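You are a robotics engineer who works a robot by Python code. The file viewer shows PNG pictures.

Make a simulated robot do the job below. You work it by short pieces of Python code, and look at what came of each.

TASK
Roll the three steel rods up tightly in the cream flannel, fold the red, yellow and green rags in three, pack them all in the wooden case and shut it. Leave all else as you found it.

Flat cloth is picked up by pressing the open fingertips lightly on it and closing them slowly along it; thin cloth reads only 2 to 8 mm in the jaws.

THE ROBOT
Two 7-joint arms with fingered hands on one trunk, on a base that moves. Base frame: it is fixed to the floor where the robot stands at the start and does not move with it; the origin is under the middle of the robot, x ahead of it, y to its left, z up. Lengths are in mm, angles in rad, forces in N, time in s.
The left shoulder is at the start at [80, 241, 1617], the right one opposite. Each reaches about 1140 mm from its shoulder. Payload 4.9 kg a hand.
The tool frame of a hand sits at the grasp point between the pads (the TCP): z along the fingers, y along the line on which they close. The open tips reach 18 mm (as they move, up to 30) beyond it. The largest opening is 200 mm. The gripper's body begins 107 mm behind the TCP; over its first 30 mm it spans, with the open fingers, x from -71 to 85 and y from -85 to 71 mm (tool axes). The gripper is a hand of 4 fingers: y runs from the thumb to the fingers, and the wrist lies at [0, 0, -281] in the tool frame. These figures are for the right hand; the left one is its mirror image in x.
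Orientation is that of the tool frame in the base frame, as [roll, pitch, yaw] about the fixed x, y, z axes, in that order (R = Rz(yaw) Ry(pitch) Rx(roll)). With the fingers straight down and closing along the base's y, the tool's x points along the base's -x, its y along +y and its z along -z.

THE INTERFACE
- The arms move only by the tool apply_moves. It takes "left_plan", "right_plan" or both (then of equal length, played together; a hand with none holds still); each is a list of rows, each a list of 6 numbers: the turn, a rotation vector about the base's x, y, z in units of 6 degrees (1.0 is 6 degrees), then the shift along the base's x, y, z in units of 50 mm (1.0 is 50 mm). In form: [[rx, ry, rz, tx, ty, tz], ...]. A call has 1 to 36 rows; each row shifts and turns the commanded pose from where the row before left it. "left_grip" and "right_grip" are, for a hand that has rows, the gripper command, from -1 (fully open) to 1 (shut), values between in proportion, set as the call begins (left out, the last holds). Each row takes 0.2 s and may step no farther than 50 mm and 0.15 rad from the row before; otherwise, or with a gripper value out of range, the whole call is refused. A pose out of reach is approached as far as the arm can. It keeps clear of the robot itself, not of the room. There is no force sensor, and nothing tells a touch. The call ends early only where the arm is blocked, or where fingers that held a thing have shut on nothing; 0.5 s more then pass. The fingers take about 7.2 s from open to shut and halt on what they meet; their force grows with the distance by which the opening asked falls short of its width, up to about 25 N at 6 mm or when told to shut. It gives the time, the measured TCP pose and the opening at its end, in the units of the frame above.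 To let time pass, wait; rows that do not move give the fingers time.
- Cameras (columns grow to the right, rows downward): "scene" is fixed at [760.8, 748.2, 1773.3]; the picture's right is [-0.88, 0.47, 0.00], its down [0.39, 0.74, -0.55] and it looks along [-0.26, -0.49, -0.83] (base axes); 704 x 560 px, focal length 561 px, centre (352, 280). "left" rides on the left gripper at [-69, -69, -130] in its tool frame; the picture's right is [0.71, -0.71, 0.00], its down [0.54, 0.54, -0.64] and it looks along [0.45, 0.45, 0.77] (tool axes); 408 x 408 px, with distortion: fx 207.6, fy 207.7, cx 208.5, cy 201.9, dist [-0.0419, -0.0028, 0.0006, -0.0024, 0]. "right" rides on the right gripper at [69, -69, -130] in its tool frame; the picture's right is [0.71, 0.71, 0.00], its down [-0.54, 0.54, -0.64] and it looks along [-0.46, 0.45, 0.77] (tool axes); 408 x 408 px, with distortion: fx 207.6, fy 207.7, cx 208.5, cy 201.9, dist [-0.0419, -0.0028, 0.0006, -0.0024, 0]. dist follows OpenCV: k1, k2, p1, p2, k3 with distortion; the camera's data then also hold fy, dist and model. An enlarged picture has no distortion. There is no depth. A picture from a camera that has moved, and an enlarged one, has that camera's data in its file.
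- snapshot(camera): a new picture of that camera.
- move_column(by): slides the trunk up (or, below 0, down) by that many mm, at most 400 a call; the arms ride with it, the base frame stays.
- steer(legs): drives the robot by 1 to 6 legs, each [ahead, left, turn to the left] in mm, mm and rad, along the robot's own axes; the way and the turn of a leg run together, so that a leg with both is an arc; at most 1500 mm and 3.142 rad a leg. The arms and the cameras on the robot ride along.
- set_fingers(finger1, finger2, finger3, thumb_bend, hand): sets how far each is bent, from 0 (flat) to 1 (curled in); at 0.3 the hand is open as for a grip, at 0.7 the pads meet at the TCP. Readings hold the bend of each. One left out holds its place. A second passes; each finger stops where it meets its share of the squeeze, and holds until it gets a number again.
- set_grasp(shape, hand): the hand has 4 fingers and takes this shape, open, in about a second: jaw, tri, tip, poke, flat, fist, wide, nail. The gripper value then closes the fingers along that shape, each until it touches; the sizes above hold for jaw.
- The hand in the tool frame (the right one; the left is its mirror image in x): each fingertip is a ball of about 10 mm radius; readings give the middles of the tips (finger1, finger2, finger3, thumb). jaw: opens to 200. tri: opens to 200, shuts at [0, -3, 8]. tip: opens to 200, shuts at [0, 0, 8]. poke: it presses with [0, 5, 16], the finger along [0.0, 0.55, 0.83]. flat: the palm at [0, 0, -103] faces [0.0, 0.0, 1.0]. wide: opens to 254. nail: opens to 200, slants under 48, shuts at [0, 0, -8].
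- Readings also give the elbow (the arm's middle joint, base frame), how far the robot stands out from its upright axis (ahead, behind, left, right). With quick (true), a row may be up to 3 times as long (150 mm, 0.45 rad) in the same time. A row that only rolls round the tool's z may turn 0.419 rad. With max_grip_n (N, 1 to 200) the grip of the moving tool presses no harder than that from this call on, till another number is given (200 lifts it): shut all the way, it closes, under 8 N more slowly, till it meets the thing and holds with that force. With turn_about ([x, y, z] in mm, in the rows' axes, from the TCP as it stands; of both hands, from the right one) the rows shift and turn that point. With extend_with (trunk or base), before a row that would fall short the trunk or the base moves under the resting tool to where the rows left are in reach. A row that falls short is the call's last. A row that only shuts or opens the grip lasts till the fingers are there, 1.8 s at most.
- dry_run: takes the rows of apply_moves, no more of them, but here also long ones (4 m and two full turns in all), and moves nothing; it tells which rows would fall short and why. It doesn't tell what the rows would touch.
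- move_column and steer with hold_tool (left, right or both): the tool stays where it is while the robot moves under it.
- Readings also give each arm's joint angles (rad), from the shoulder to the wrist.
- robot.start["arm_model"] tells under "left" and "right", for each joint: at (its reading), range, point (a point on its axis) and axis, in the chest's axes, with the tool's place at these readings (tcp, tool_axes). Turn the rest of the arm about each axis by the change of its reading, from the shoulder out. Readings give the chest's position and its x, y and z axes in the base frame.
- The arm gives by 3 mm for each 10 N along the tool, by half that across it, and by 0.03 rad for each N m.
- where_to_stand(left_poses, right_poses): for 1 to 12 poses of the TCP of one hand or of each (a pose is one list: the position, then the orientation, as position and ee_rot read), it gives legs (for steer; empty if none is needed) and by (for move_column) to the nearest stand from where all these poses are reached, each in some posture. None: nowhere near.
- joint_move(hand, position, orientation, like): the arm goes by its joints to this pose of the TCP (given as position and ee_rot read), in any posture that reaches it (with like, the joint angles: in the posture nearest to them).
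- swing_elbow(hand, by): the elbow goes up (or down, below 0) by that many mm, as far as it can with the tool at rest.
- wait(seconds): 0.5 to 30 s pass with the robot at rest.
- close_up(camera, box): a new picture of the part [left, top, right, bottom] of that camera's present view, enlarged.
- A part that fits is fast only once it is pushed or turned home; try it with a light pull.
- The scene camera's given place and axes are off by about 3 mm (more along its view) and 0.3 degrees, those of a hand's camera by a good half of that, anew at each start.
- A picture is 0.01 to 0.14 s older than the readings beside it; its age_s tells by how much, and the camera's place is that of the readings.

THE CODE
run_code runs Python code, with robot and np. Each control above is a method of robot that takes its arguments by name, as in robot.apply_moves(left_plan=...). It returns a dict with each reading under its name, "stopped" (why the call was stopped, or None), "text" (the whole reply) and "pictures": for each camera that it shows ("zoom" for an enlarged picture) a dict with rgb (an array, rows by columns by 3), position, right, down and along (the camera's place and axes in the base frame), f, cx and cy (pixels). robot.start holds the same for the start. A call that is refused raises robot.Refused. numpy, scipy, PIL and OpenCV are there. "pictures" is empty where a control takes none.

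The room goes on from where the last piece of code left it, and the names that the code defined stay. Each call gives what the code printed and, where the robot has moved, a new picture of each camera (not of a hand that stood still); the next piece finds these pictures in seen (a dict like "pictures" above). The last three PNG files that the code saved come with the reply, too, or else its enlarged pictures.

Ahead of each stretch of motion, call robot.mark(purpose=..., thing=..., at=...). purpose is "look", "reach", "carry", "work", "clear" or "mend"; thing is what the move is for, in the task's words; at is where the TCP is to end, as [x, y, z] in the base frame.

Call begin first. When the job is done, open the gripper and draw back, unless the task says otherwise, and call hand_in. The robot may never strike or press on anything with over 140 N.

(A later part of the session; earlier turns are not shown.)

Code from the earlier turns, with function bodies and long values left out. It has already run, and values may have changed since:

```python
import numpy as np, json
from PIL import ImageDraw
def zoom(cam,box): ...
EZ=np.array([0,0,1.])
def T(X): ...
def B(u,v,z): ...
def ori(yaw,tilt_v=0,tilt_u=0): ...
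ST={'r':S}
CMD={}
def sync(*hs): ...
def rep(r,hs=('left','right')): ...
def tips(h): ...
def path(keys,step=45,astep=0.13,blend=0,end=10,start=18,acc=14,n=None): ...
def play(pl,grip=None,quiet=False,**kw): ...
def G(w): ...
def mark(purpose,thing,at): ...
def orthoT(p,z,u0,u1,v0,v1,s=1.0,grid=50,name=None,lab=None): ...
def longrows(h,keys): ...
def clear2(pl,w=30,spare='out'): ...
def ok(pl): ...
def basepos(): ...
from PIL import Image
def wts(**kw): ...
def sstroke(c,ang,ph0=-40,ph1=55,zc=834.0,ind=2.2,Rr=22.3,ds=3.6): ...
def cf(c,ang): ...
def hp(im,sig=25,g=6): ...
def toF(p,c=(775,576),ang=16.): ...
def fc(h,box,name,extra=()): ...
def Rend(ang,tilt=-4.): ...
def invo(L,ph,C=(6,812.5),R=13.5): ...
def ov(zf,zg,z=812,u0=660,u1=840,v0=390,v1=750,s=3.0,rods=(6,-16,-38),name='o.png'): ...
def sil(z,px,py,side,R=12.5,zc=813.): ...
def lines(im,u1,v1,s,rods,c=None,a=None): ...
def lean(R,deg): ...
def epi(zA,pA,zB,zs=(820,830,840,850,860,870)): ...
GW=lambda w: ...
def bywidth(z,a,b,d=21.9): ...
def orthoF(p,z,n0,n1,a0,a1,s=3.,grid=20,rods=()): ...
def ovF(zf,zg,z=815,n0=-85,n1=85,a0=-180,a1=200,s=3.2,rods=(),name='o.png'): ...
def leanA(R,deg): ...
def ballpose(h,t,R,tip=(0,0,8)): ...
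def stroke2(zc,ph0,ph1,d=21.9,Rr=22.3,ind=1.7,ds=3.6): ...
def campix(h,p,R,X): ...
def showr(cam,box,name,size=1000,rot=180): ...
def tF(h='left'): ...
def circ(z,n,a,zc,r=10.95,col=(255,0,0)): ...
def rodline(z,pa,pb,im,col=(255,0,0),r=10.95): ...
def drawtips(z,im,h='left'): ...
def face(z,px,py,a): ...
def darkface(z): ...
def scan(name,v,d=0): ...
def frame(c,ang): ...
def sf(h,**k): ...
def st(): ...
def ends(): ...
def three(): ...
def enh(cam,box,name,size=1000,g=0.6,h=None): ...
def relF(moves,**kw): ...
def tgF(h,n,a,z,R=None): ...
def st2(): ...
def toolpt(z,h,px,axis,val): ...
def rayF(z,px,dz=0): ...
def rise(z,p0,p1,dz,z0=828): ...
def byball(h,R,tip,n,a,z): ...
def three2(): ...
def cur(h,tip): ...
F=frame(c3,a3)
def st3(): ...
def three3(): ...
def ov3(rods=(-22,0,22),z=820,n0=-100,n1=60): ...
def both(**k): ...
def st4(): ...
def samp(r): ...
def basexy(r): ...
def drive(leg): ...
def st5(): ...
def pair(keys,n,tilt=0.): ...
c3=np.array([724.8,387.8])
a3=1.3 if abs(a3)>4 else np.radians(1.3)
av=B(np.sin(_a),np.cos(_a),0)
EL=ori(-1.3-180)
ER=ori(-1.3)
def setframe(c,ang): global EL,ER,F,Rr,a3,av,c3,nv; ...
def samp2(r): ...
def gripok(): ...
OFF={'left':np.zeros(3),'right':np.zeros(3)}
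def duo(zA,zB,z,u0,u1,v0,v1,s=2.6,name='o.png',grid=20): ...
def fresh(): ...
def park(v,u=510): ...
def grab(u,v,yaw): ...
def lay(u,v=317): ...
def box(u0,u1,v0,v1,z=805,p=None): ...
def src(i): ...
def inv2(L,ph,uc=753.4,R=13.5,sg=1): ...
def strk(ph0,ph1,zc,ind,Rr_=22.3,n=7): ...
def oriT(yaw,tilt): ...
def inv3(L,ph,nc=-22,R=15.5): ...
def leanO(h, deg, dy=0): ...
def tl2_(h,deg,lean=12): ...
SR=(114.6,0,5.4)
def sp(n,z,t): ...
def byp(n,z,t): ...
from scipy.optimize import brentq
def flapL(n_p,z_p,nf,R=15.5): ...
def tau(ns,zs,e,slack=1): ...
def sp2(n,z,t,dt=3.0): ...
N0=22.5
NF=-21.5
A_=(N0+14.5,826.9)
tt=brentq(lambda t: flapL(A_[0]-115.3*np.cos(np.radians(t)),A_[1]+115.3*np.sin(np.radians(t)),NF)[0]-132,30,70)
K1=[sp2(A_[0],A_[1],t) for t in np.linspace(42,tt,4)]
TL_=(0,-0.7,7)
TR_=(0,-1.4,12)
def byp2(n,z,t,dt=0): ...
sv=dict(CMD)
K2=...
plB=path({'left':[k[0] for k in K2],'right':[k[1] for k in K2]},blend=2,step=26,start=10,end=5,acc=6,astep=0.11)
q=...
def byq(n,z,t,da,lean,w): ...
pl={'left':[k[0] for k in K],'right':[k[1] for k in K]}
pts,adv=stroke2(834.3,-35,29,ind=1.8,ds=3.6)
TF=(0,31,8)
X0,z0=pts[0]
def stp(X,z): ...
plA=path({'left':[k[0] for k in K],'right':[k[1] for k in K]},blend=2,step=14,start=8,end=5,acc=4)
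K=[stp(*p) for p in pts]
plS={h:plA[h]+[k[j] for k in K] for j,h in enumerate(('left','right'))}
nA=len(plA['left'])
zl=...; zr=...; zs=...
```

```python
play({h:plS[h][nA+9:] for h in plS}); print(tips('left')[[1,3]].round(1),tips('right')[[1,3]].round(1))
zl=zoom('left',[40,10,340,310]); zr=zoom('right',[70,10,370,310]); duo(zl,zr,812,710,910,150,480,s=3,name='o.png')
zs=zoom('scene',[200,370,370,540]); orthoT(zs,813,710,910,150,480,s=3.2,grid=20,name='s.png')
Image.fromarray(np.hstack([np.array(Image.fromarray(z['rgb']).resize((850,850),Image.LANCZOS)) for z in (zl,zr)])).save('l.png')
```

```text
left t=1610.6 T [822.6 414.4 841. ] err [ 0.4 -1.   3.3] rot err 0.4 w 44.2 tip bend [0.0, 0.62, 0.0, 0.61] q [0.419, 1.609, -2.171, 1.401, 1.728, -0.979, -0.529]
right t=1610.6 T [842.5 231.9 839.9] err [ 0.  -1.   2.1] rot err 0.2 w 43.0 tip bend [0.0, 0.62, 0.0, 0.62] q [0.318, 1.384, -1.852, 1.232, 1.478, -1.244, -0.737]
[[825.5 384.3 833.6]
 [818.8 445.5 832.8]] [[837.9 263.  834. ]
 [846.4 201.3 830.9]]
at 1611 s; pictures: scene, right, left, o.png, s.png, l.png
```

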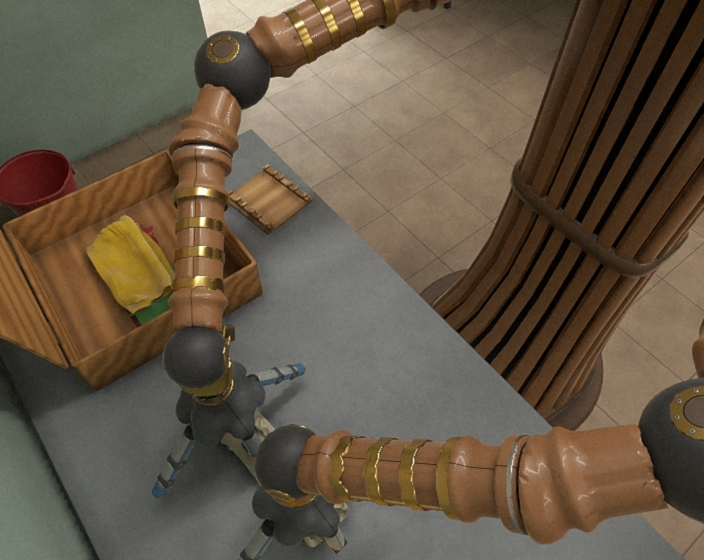

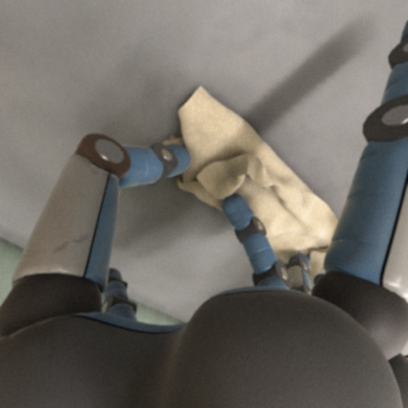

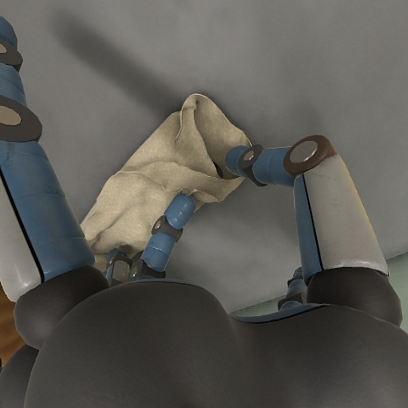

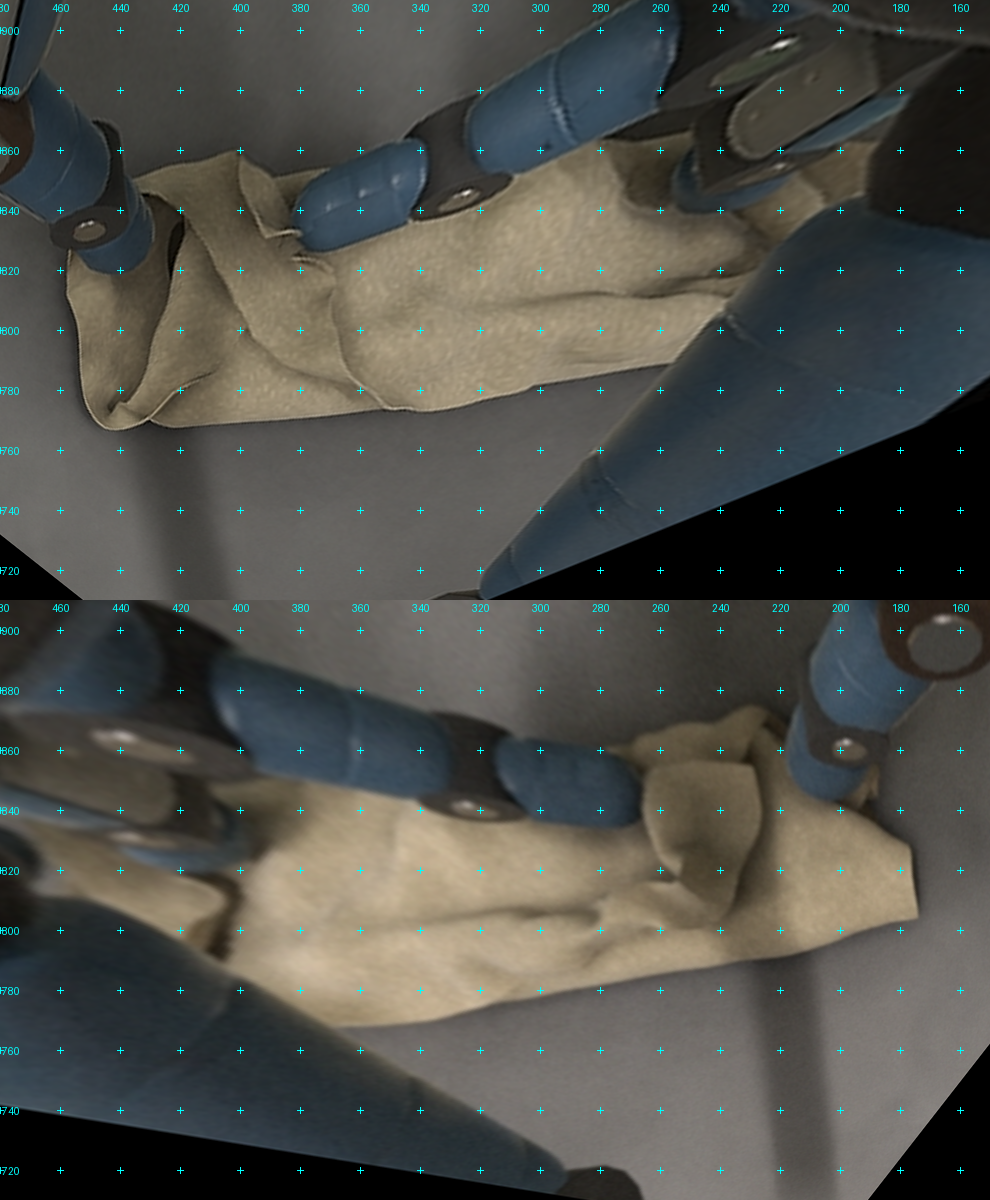

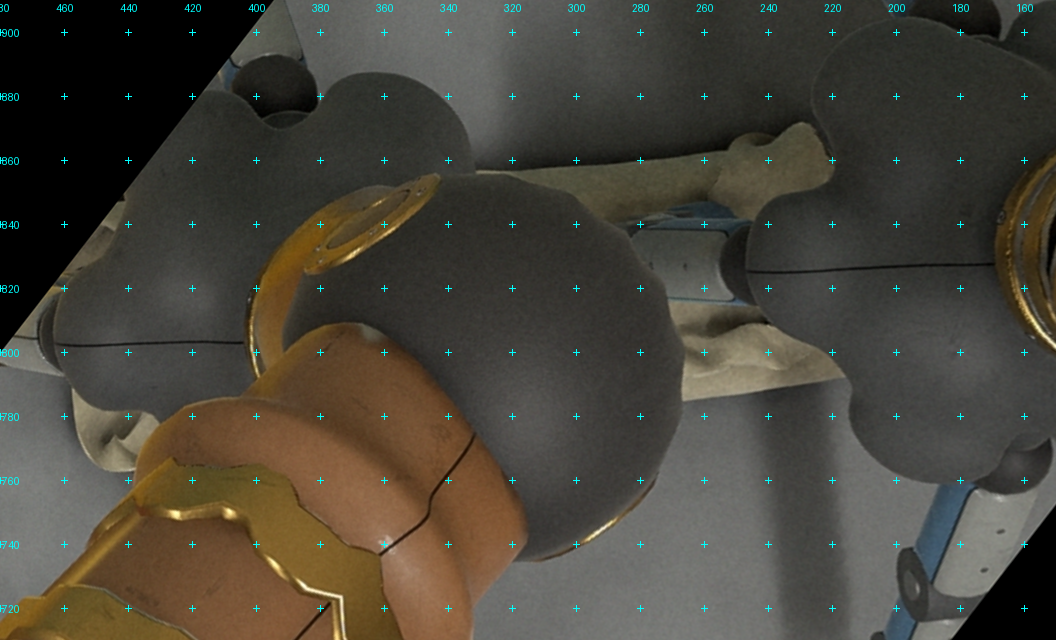

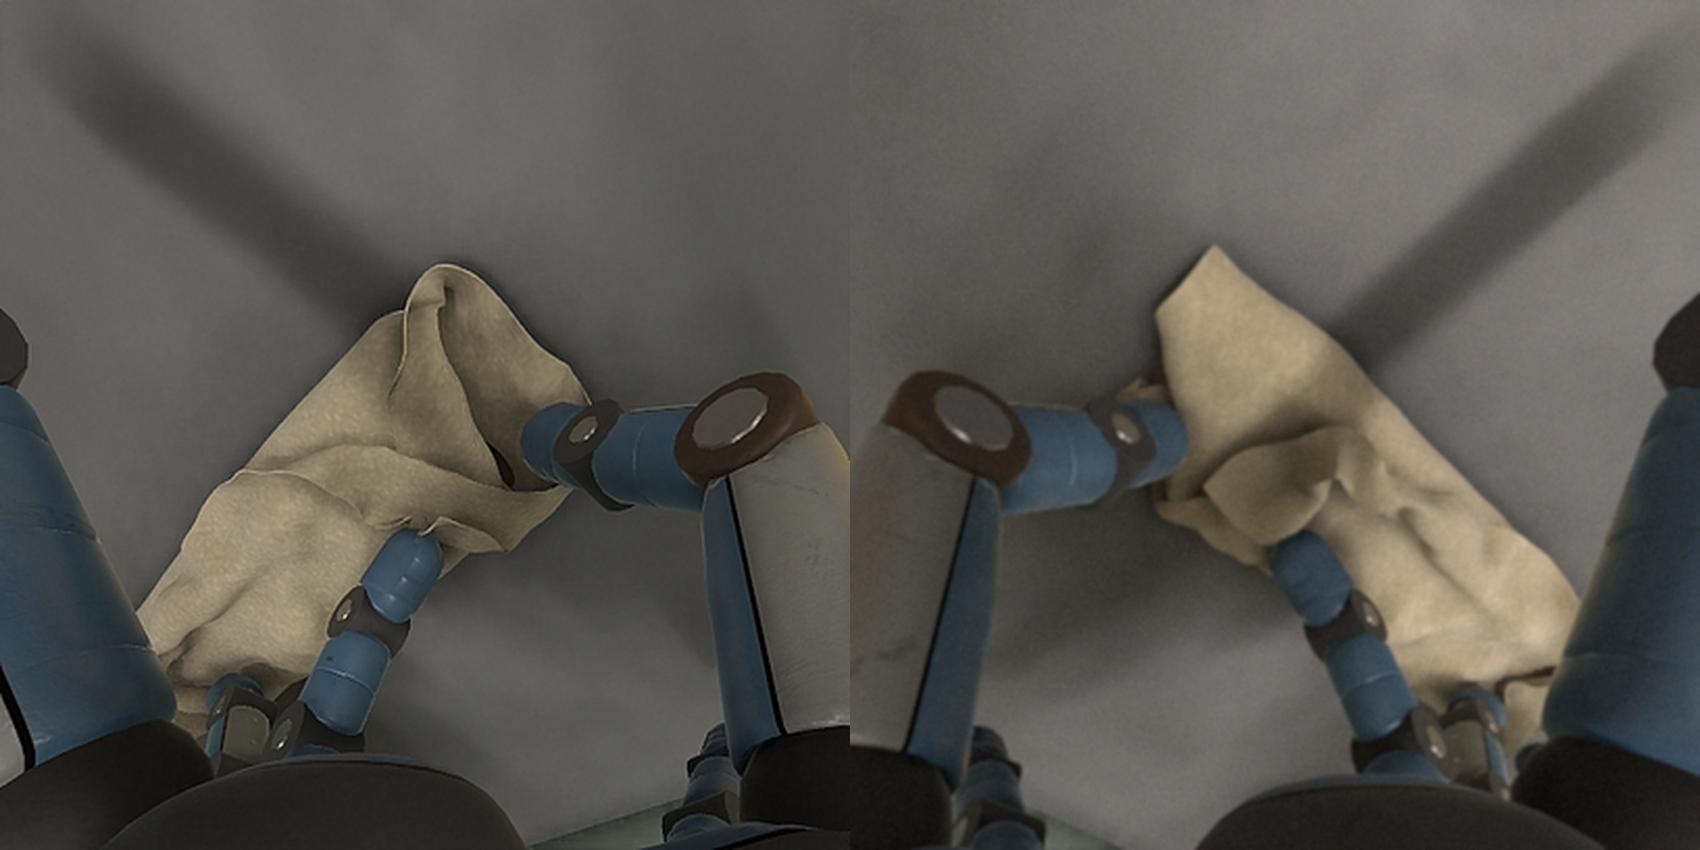

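```python
mark('clear','flannel roll with the three steel rods',F(-38,-190,900))
pL,pR=CMD['left'][0],CMD['right'][0]
pl=path({'left':[(pL+EZ*18,EL),(pL+EZ*45+av*25,EL),tgF('left',-38,190,900,EL)],'right':[(pR+EZ*18,ER),(pR+EZ*45-av*25,ER),tgF('right',-38,-185,900,ER)]},blend=5,step=30,start=6,end=8,acc=7)
if ok(pl):
    play(pl); fresh()
    zs=zoom('scene',[200,380,370,550]); orthoT(zs,813,740,900,150,490,s=3.3,grid=20,name='s.png')
    zl=zoom('left',[60,90,330,360]); zr=zoom('right',[78,90,348,360]); duo(zl,zr,812.5,740,900,150,490,s=3.2,name='o.png')
    Image.fromarray(np.hstack([np.array(Image.fromarray(z['rgb']).resize((850,850),Image.LANCZOS)) for z in (zl,zr)])).save('l.png')
```

```text
left t=1612.7 T [795.7 509.6 900.5] err [ 0.9 -0.2  1. ] rot err 0.2 w 43.5 tip bend [0.0, 0.61, 0.0, 0.61] q [0.632, 1.73, -2.142, 1.599, 1.735, -0.997, -0.579]
right t=1612.7 T [839.3 137.2 900.7] err [ 0.2 -0.6  0.7] rot err 0.2 w 41.2 tip bend [0.0, 0.61, 0.0, 0.62] q [0.518, 1.473, -1.831, 1.407, 1.508, -1.299, -0.782]
at 1613 s; pictures: scene, right, left, s.png, o.png, l.png
```

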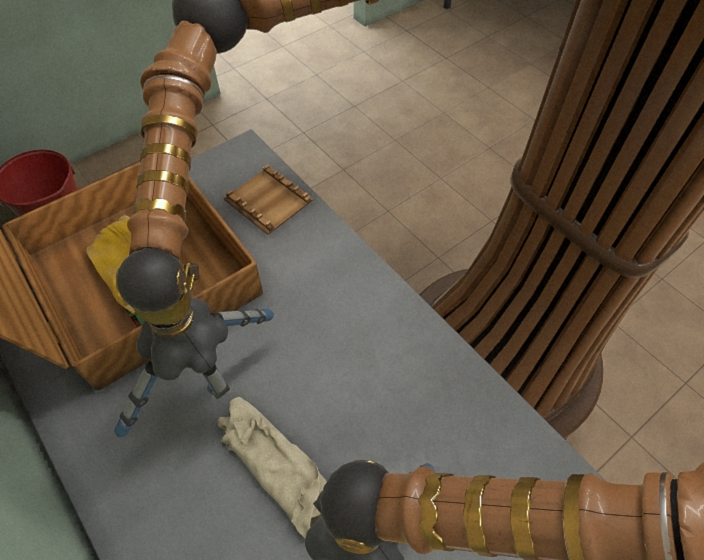

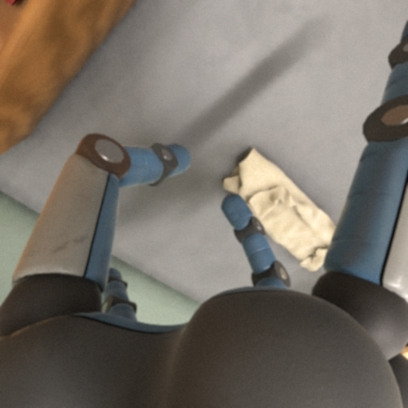

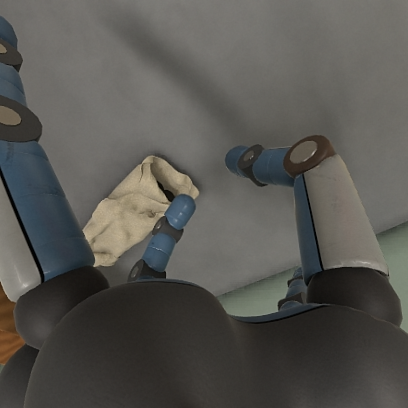

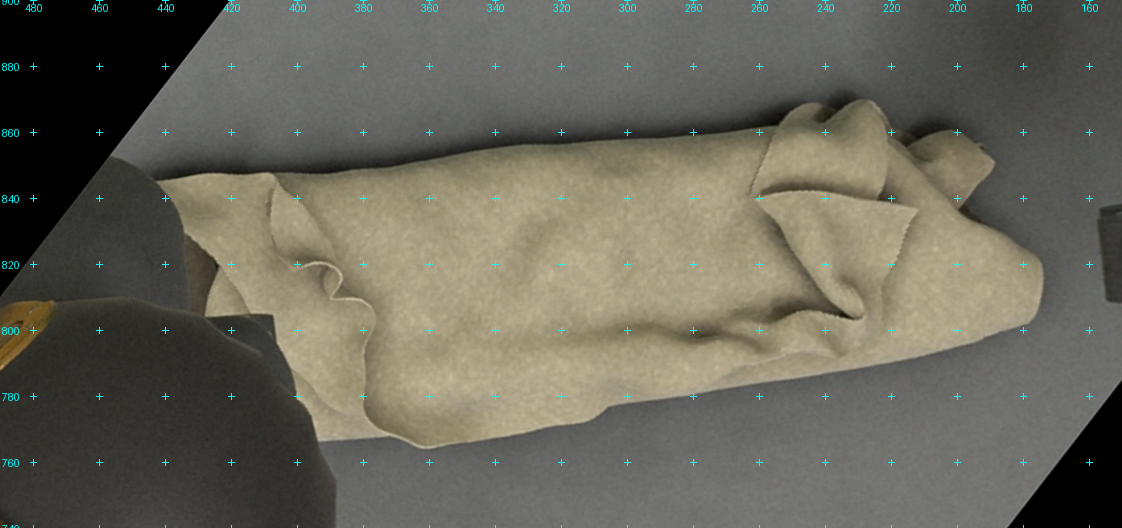

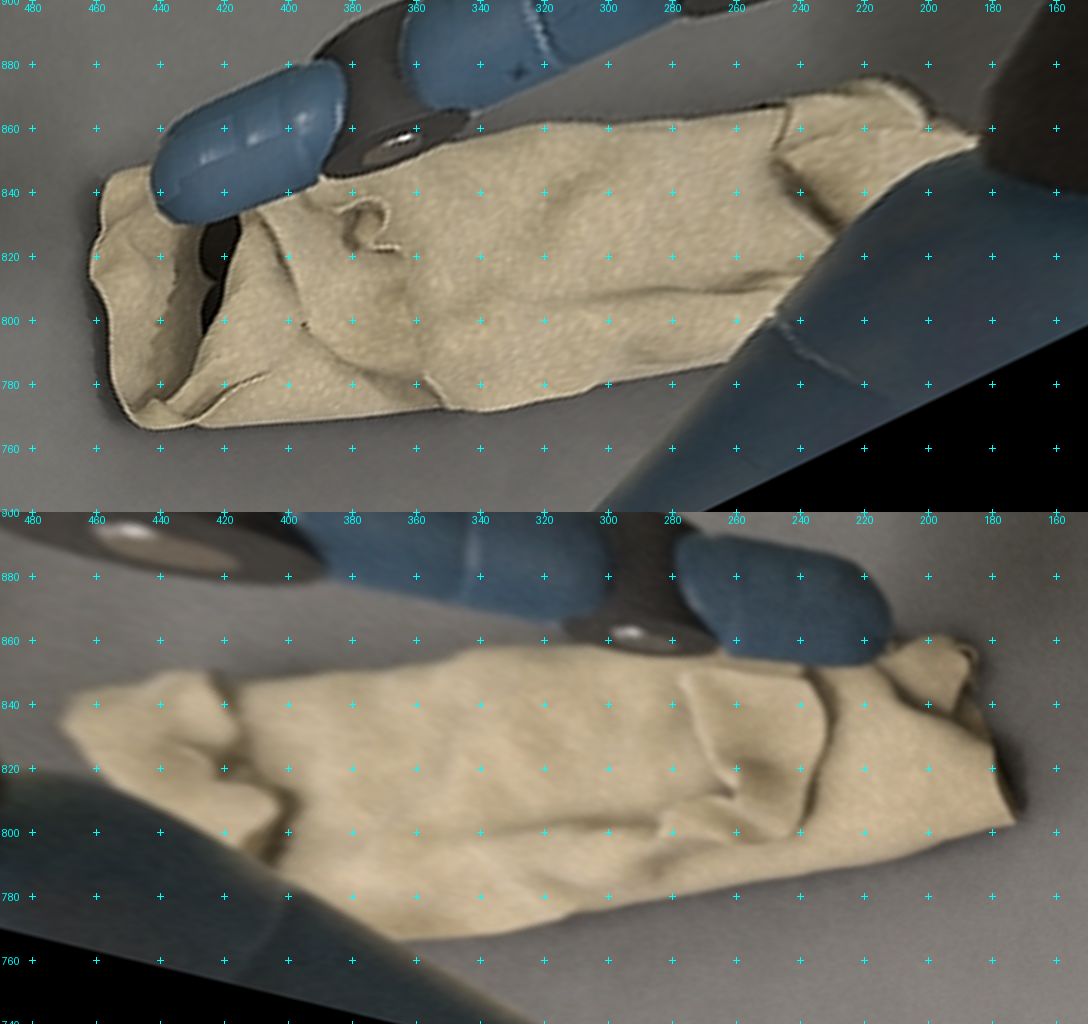

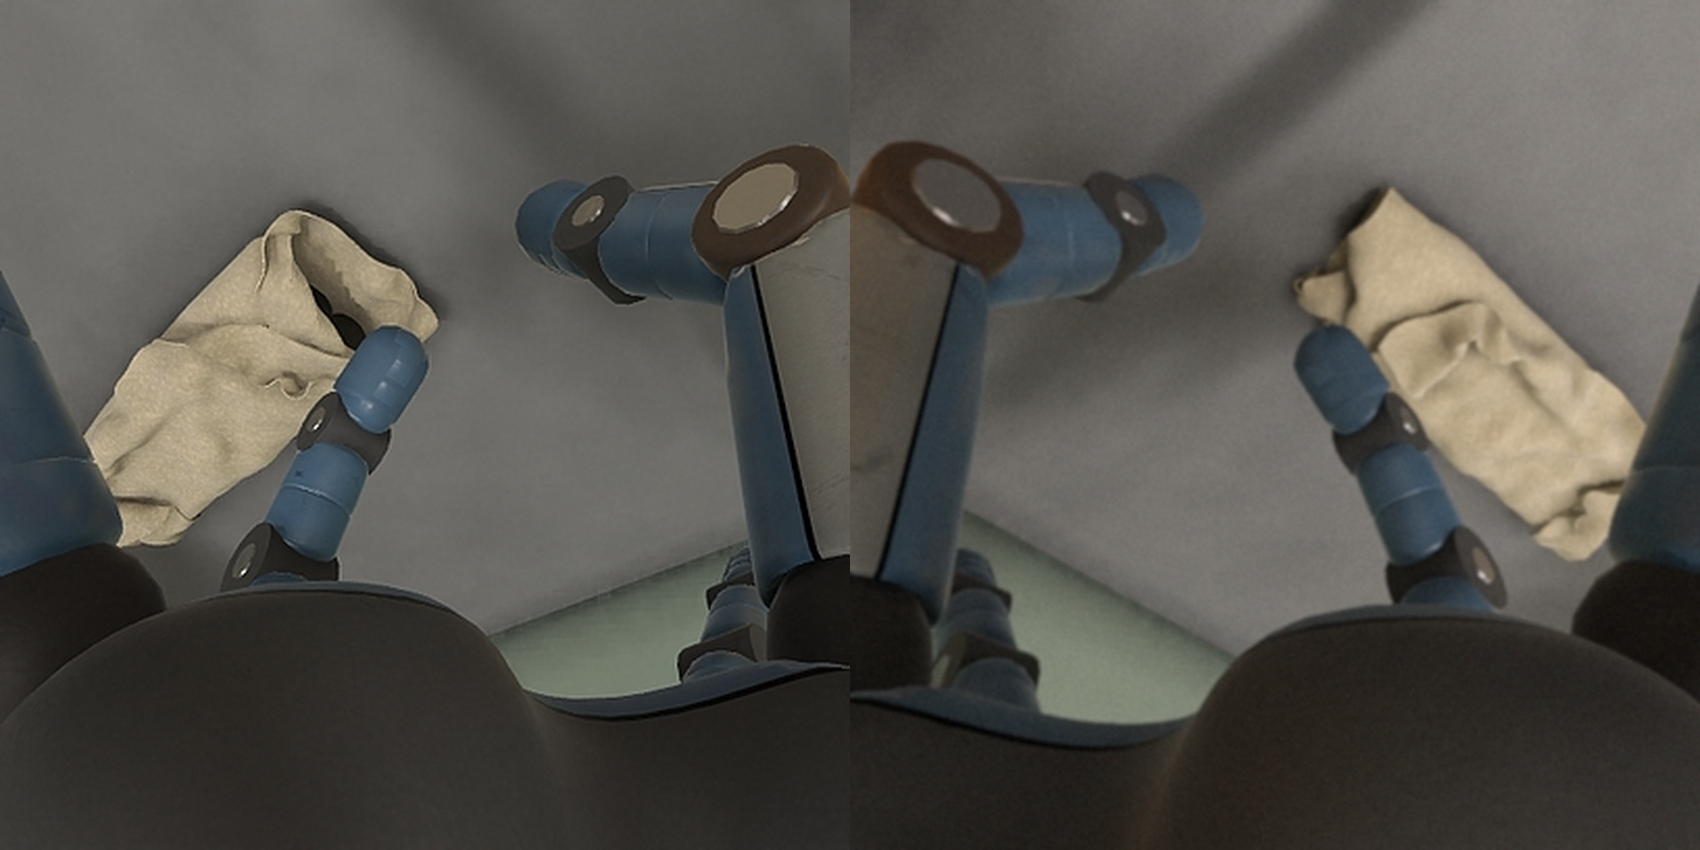

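```python
(bu,bv),h0=basepos(); print(bu,bv,h0)
mark('reach','flannel roll with the three steel rods',F(-38,-150,820))
d=B(70-bu,130-bv,0); leg=[float(d[0]*np.cos(h0)+d[1]*np.sin(h0)),float(-d[0]*np.sin(h0)+d[1]*np.cos(h0)),0.]
r=robot.steer(legs=[leg],hold_tool='both'); ST['r']=r; print(r['stopped'],basepos()); sync('left','right'); fresh(); rep(r)
print(r['chest position'],r['left_elbow'],r['right_elbow'])
def rollpose(c,ang,z,half=100):
    s_,c_=np.sin(np.radians(ang)),np.cos(np.radians(ang))
    return {'left':(B(c[0]+half*s_,c[1]+half*c_,z),ori(-ang-180)),'right':(B(c[0]-half*s_,c[1]-half*c_,z),ori(-ang))}
Ks=[rollpose((818,324),-6.8,820,150),rollpose((818,324),-6.8,820),rollpose((810,300),-6,965),rollpose((770,70),-2,970),rollpose((730,-182),1.4,965),rollpose((730,-182),1.4,828),rollpose((730,-182),1.4,828,112),rollpose((730,-182),1.4,1000,112)]
d=robot.dry_run(**{h+'_plan':longrows(h,[k[h] for k in Ks]) for h in ('left','right')}); print(d['text'])
```

```text
72.20946962568803 277.0007987287705 0.177
None (array([ 68.9, 134.7]), 0.175)
left t=1616.1 T [795.3 512.  900. ] err [0. 0. 0.] rot err 0.0 w 43.5 tip bend [0.0, 0.61, 0.0, 0.61] q [0.826, 1.73, -2.157, 1.536, 1.778, -0.993, -0.852]
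right t=1616.1 T [839.3 139.6 900.3] err [0. 0. 0.] rot err 0.0 w 41.2 tip bend [0.0, 0.61, 0.0, 0.62] q [0.246, 1.449, -1.794, 1.243, 1.518, -1.321, -0.675]
[51.5, 144.3, 1353.2] [352.0, 748.0, 1402.0] [609.0, -74.0, 1290.0]
every row is in reach
left fingertips at the last pose, as now bent (base frame): [[590.0, 35.0, 1013.0], [738.0, 26.0, 992.0], [878.0, 78.0, 1014.0], [729.0, 87.0, 992.0]]
right fingertips at the last pose, as now bent (base frame): [[622.0, -187.0, 1013.0], [762.0, -135.0, 991.0], [911.0, -144.0, 1013.0], [771.0, -196.0, 991.0]]
at 1616 s; pictures: scene
```

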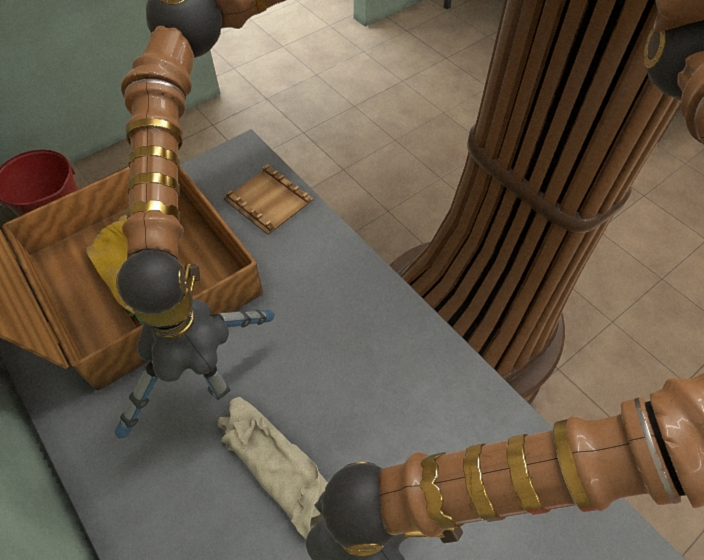

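```python
both(finger1=0.5,finger3=0.5,thumb_bend=0.45)
both(finger2=1.0)
both(finger1=0.648,finger3=0.648,thumb_bend=0.70)
pl=path({'left':[tgF('left',-38,175,850,EL)],'right':[tgF('right',-38,-170,850,ER)]},step=20,end=6,acc=6)
if ok(pl): play(pl); fresh()
print(ST['r']['left_fingertips'],ST['r']['right_fingertips'])
zl=zoom('left',[90,110,230,250]); zr=zoom('right',[178,110,318,250])
Image.fromarray(np.hstack([np.array(Image.fromarray(z['rgb']).resize((850,850),Image.LANCZOS)) for z in (zl,zr)])).point(lambda x:int(255*(x/255)**0.7)).save('l.png')
zl2=zoom('left',[40,80,260,300]); zr2=zoom('right',[150,80,370,300])
a=orthoT(zl2,813,750,880,370,480,s=7,grid=10); b=orthoT(zr2,813,765,895,160,270,s=7,grid=10)
Image.fromarray(np.hstack([np.array(a),np.array(b)])).point(lambda x:int(255*(x/255)**0.7)).save('o.png')
print(T(np.array(zl['position'])).round(1),T(np.array(zr['position'])).round(1))
```

```text
left t=1626.7 T [797.1 493.4 850. ] err [ 0.1 -0.8  0. ] rot err 0.1 w 15.1 fingers bend [0.63, 1.0, 0.63, 0.69] q [0.77, 1.665, -2.208, 1.491, 1.74, -0.944, -0.817]
right t=1626.7 T [837.1 151.2 849.8] err [-0.8 -0.5 -0.2] rot err 0.1 w 11.8 fingers bend [0.64, 1.0, 0.64, 0.7] q [0.206, 1.388, -1.824, 1.175, 1.491, -1.264, -0.686]
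[[-25.3, 0.8, 9.4], [0.2, -25.7, -57.6], [27.4, 0.1, 9.1], [-0.2, -15.0, 9.7]] [[24.7, 0.0, 9.0], [0.5, -26.1, -57.5], [-25.7, -0.3, 9.1], [-0.3, -10.2, 8.1]]
[720.7 553.9 980.1] [776.1  73.9 981. ]
at 1627 s; pictures: scene, right, left, l.png, o.png
```

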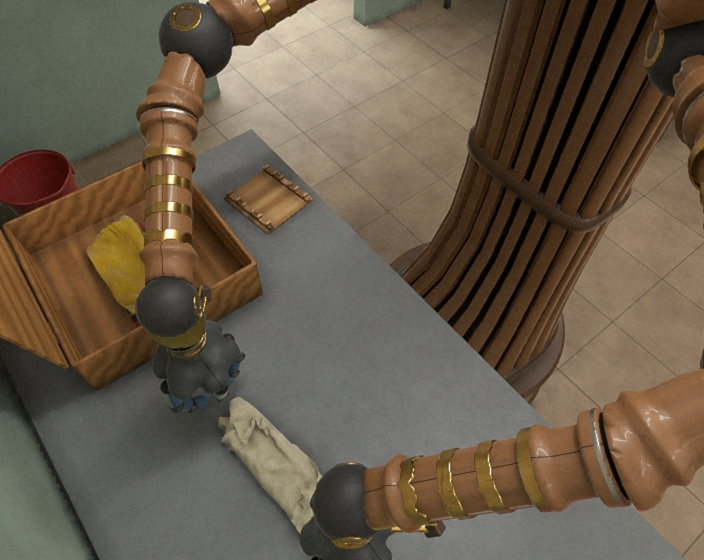

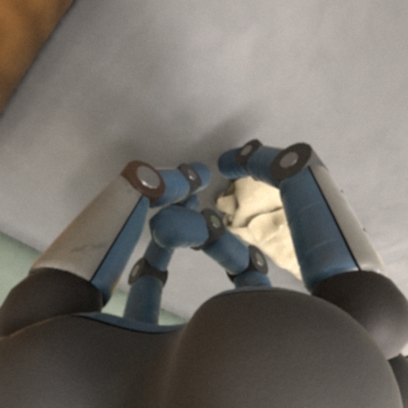

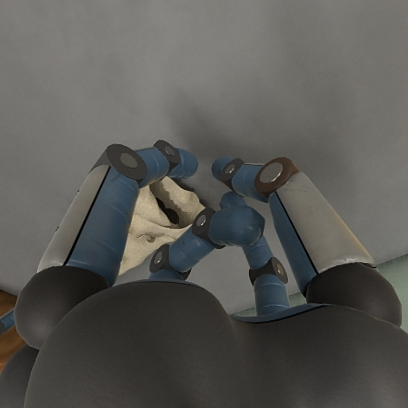

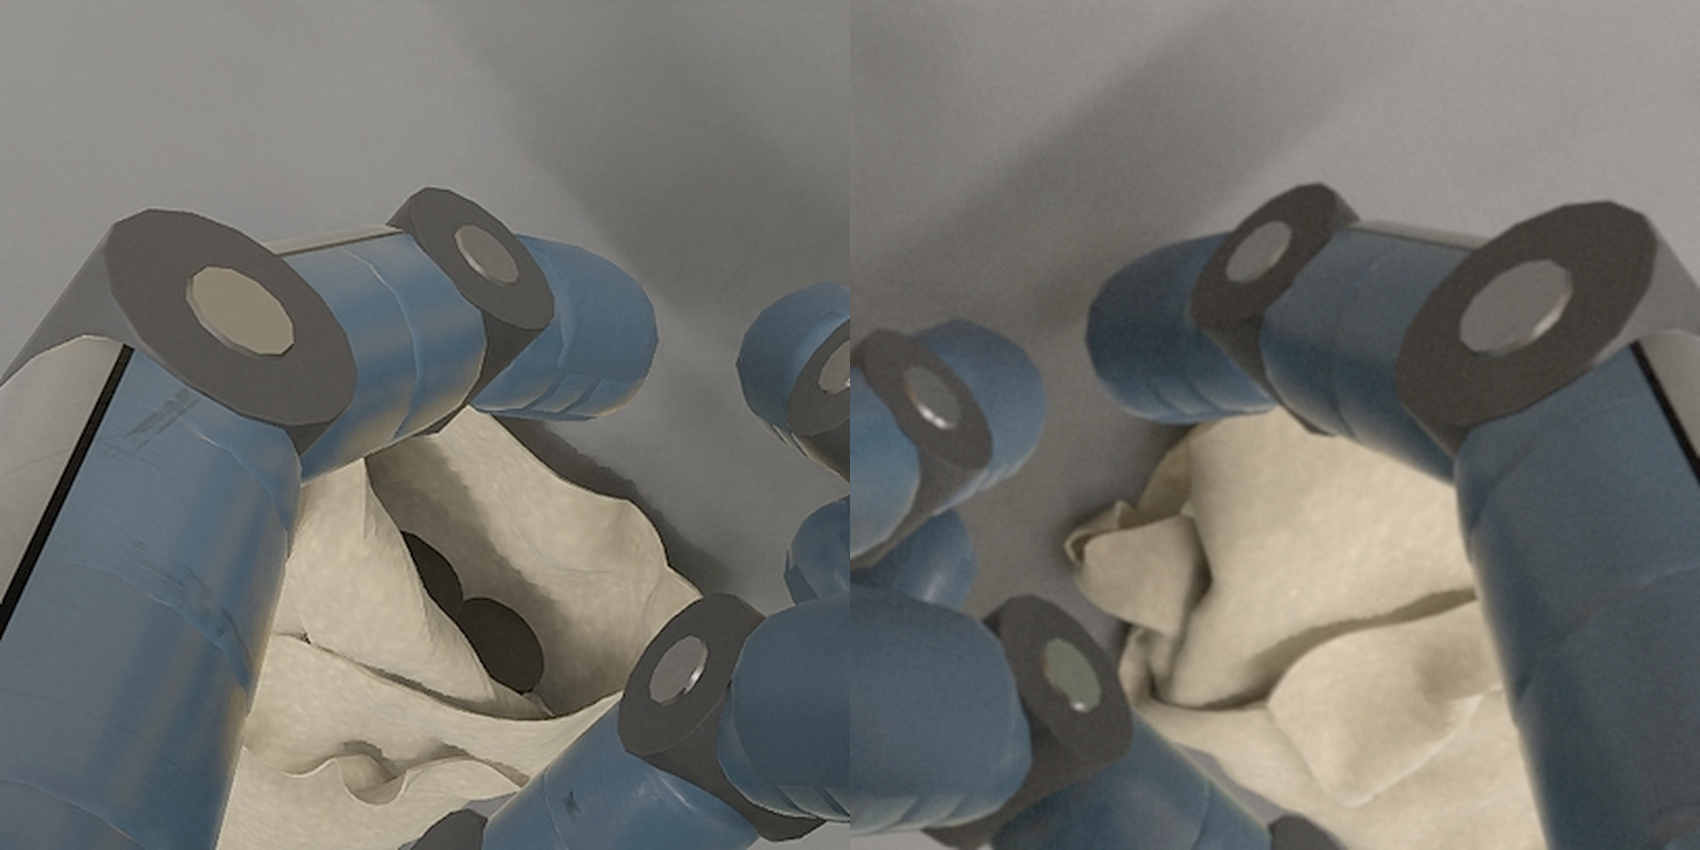

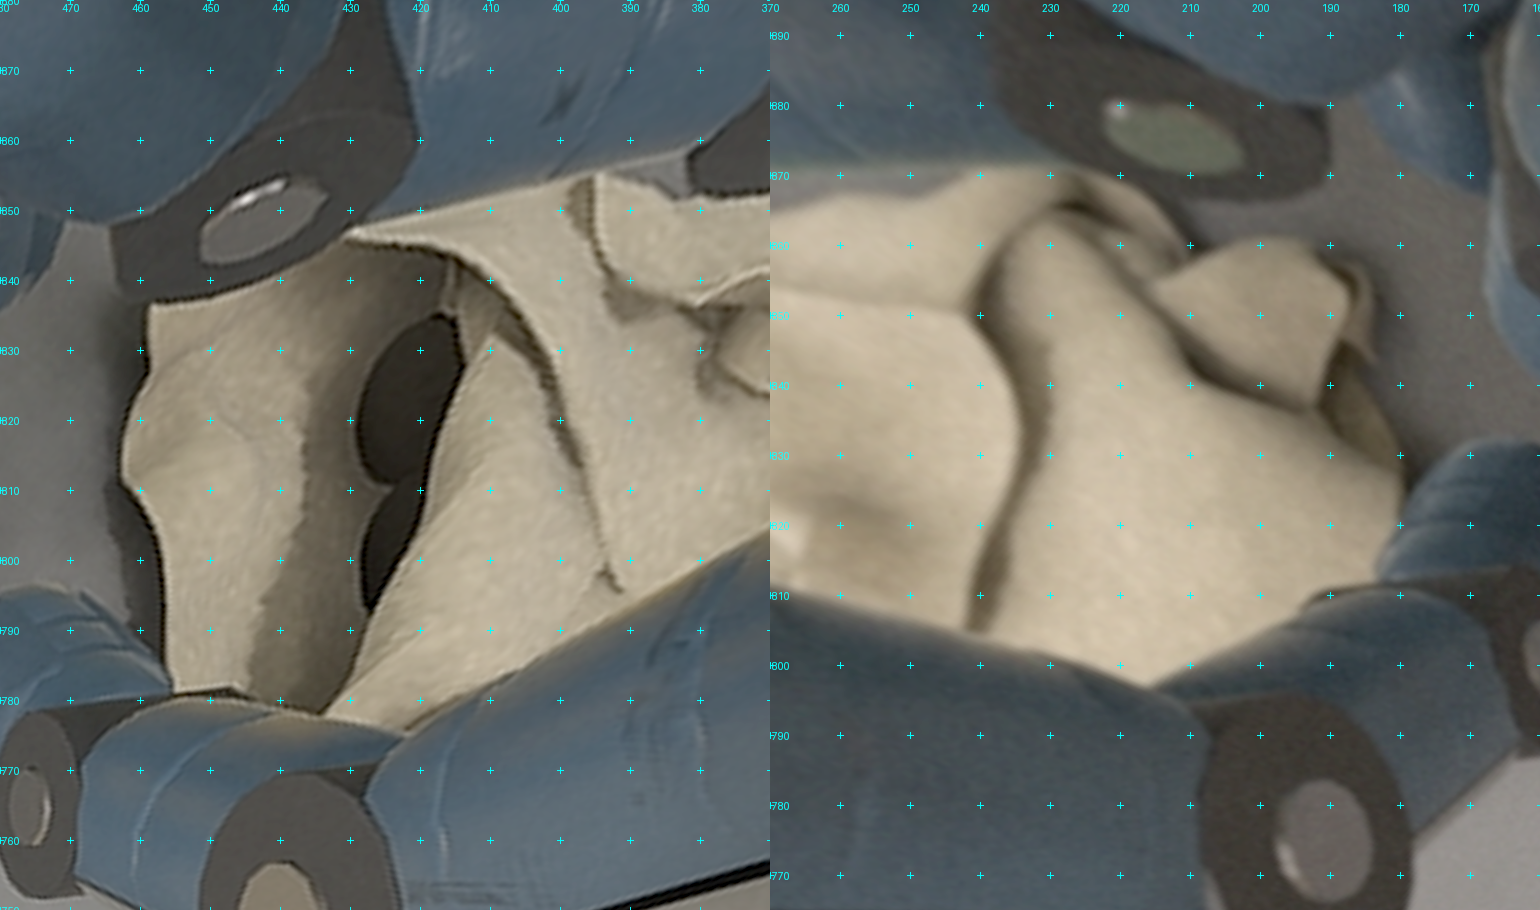

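```python
setframe((812.5,320.8),-7.0)
ST['r']=robot.set_fingers(hand='left',finger1=0.66,finger3=0.664,thumb_bend=0.705)
ST['r']=robot.set_fingers(hand='right',finger1=0.657,finger3=0.659)
print(ST['r']['left_fingertips'],ST['r']['right_fingertips'])
pl=path({'left':[tgF('left',-4,140,852,EL),tgF('left',-4,132,846,EL)],'right':[tgF('right',0,-130,858,ER),tgF('right',0,-118,852,ER)]},step=16,start=8,end=5,acc=5,blend=3)
mark('reach','flannel roll with the three steel rods',F(0,-100,821))
if ok(pl): play(pl,quiet=True); fresh(); st4()
zl=zoom('left',[110,110,270,270]); zr=zoom('right',[138,110,298,270])
Image.fromarray(np.hstack([np.array(Image.fromarray(z['rgb']).resize((850,850),Image.LANCZOS)) for z in (zl,zr)])).point(lambda x:int(255*(x/255)**0.7)).save('l.png')
def land3(h,z,u0,u1,v0,v1,zc=813,s=7):
    im=orthoT(z,zc,u0,u1,v0,v1,s=s,grid=10).point(lambda x:int(255*(x/255)**0.7)); dr=ImageDraw.Draw(im)
    for q in tips(h)[[0,3,2]]:
        x=(v1-q[1])*s;y=(u1-q[0])*s; dr.ellipse([x-10*s,y-10*s,x+10*s,y+10*s],outline=(255,0,0))
    for n in (-22,0,22):
        for a in (100,-100):
            q=F(n,a,0); x=(v1-q[1])*s;y=(u1-q[0])*s; dr.ellipse([x-4,y-4,x+4,y+4],fill=(0,255,0))
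    return np.array(im)
Image.fromarray(np.hstack([land3('left',zl,750,880,380,490),land3('right',zr,765,895,160,270)])).save('o.png')
```

```text
[[-20.0, -0.6, 7.7], [0.2, -25.7, -57.6], [18.8, 0.3, 7.3], [0.4, -10.2, 7.9]] [[22.6, -0.6, 9.1], [0.5, -26.1, -57.5], [-22.9, -0.1, 8.6], [-0.3, -10.2, 8.1]]
1630.0 l TCP [ -3.8 131.8 846.2] err [0. 0. 0.] [0.66, 1.0, 0.66, 0.7] near [ 16.2 132.5 838.5] thumb [ -4.2 142.  838.3] far [-22.6 131.4 838.9] defl 0.6 10.2 -0.3
1630.0 r TCP [  -0.1 -118.4  852.1] err [0. 0. 0.] [0.65, 1.0, 0.65, 0.7] near [  22.5 -118.9  843. ] thumb [  -0.4 -128.6  844. ] far [ -23.  -118.5  843.5] defl 0.6 10.2 0.1
   ends near 251.5 mid 270.7 far 249.9
at 1630 s; pictures: scene, right, left, l.png, o.png
```

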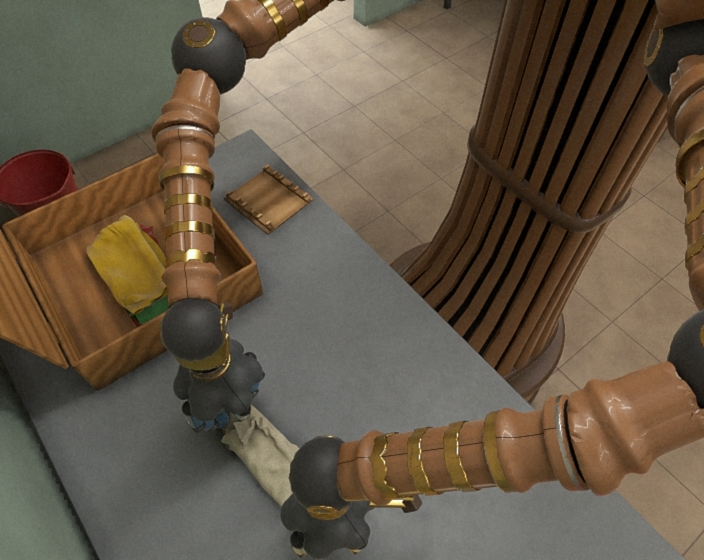

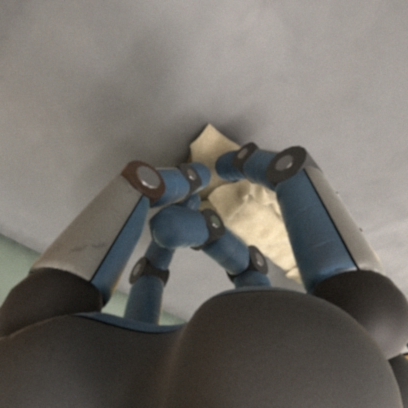

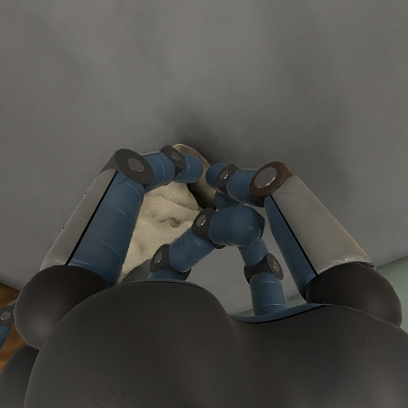

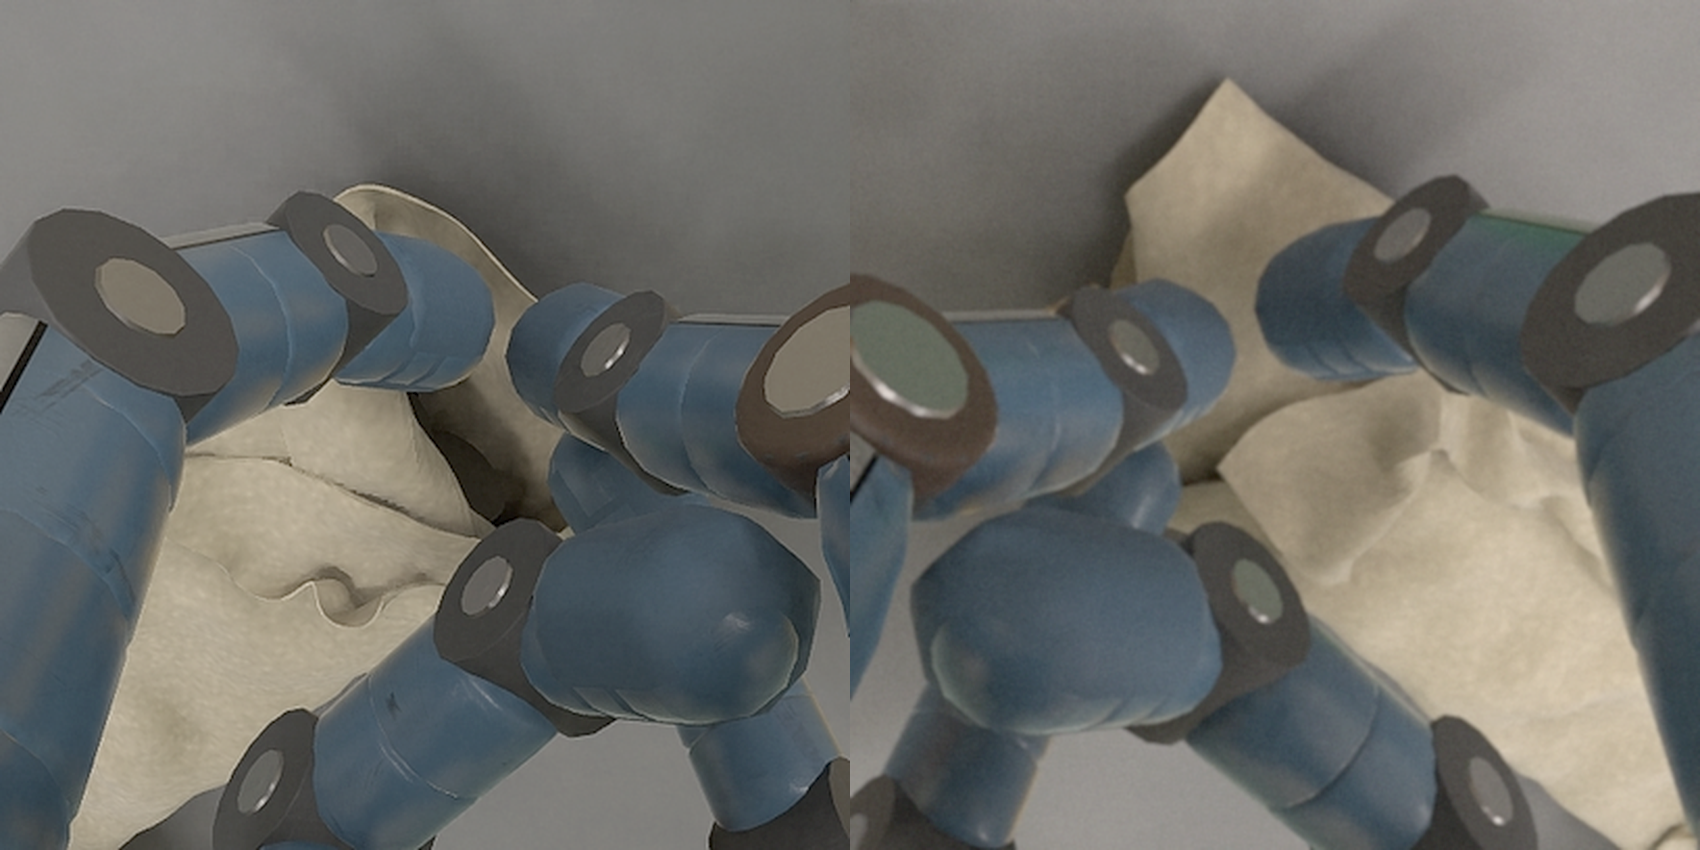

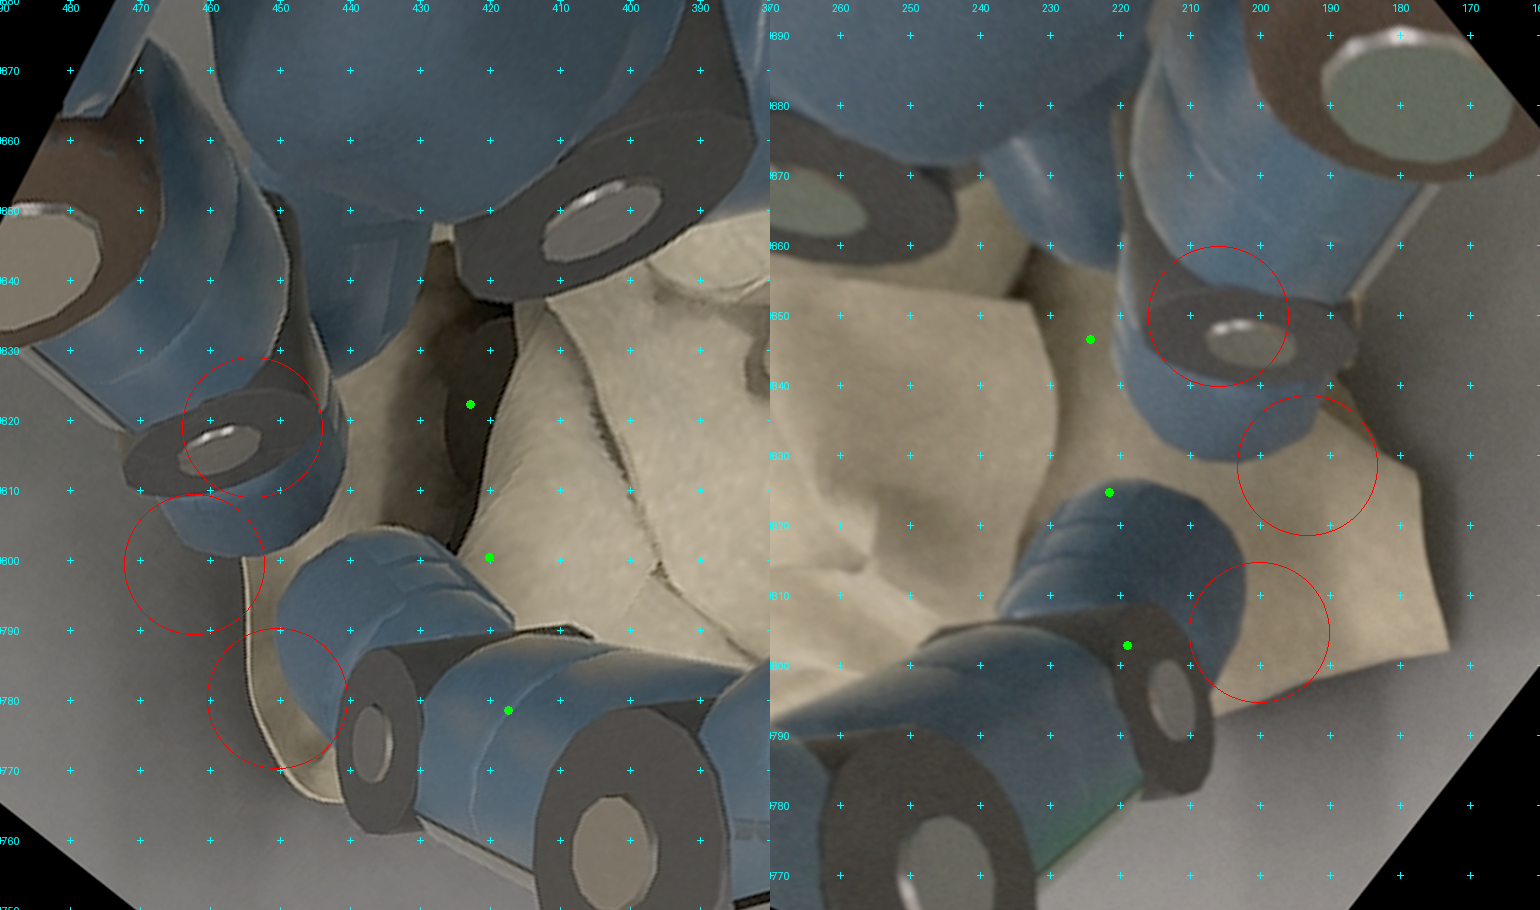

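```python
kl=[tgF('left',-3,128,834,EL),tgF('left',-2,120,824.5,EL),tgF('left',-0.5,113,822,EL),tgF('left',0,106,821,EL)]
kr=[tgF('right',0,-117.5,836,ER),tgF('right',0,-117,824.5,ER),tgF('right',0,-113,822.6,ER),tgF('right',0,-107,821.6,ER)]
pl=path({'left':kl,'right':kr},step=8,start=6,end=3,acc=3,blend=2)
if ok(pl): play(pl,quiet=True); st4()
def two(nm='l.png'):
    zl=zoom('left',[120,110,280,270]); zr=zoom('right',[128,110,288,270])
    Image.fromarray(np.hstack([np.array(Image.fromarray(z['rgb']).resize((850,850),Image.LANCZOS)) for z in (zl,zr)])).point(lambda x:int(255*(x/255)**0.7)).save(nm)
two()
```

```text
1631.9 l TCP [  0.4 107.6 821.1] err [0.4 1.6 0.1] [0.66, 1.0, 0.66, 0.7] near [ 20.9 109.6 812.5] thumb [ -0.1 117.8 813.2] far [-19.8 108.7 813.1] defl 1.9 10.2 1.2
1631.9 r TCP [  -0.5 -108.7  822.6] err [-0.5 -1.7  1. ] [0.65, 1.0, 0.65, 0.7] near [  21.9 -110.7  814. ] thumb [  -0.8 -118.9  814.5] far [ -22.5 -111.2  814.3] defl 2.1 10.2 2.4
   ends near 220.3 mid 236.7 far 219.9
at 1632 s; pictures: scene, right, left, l.png
```

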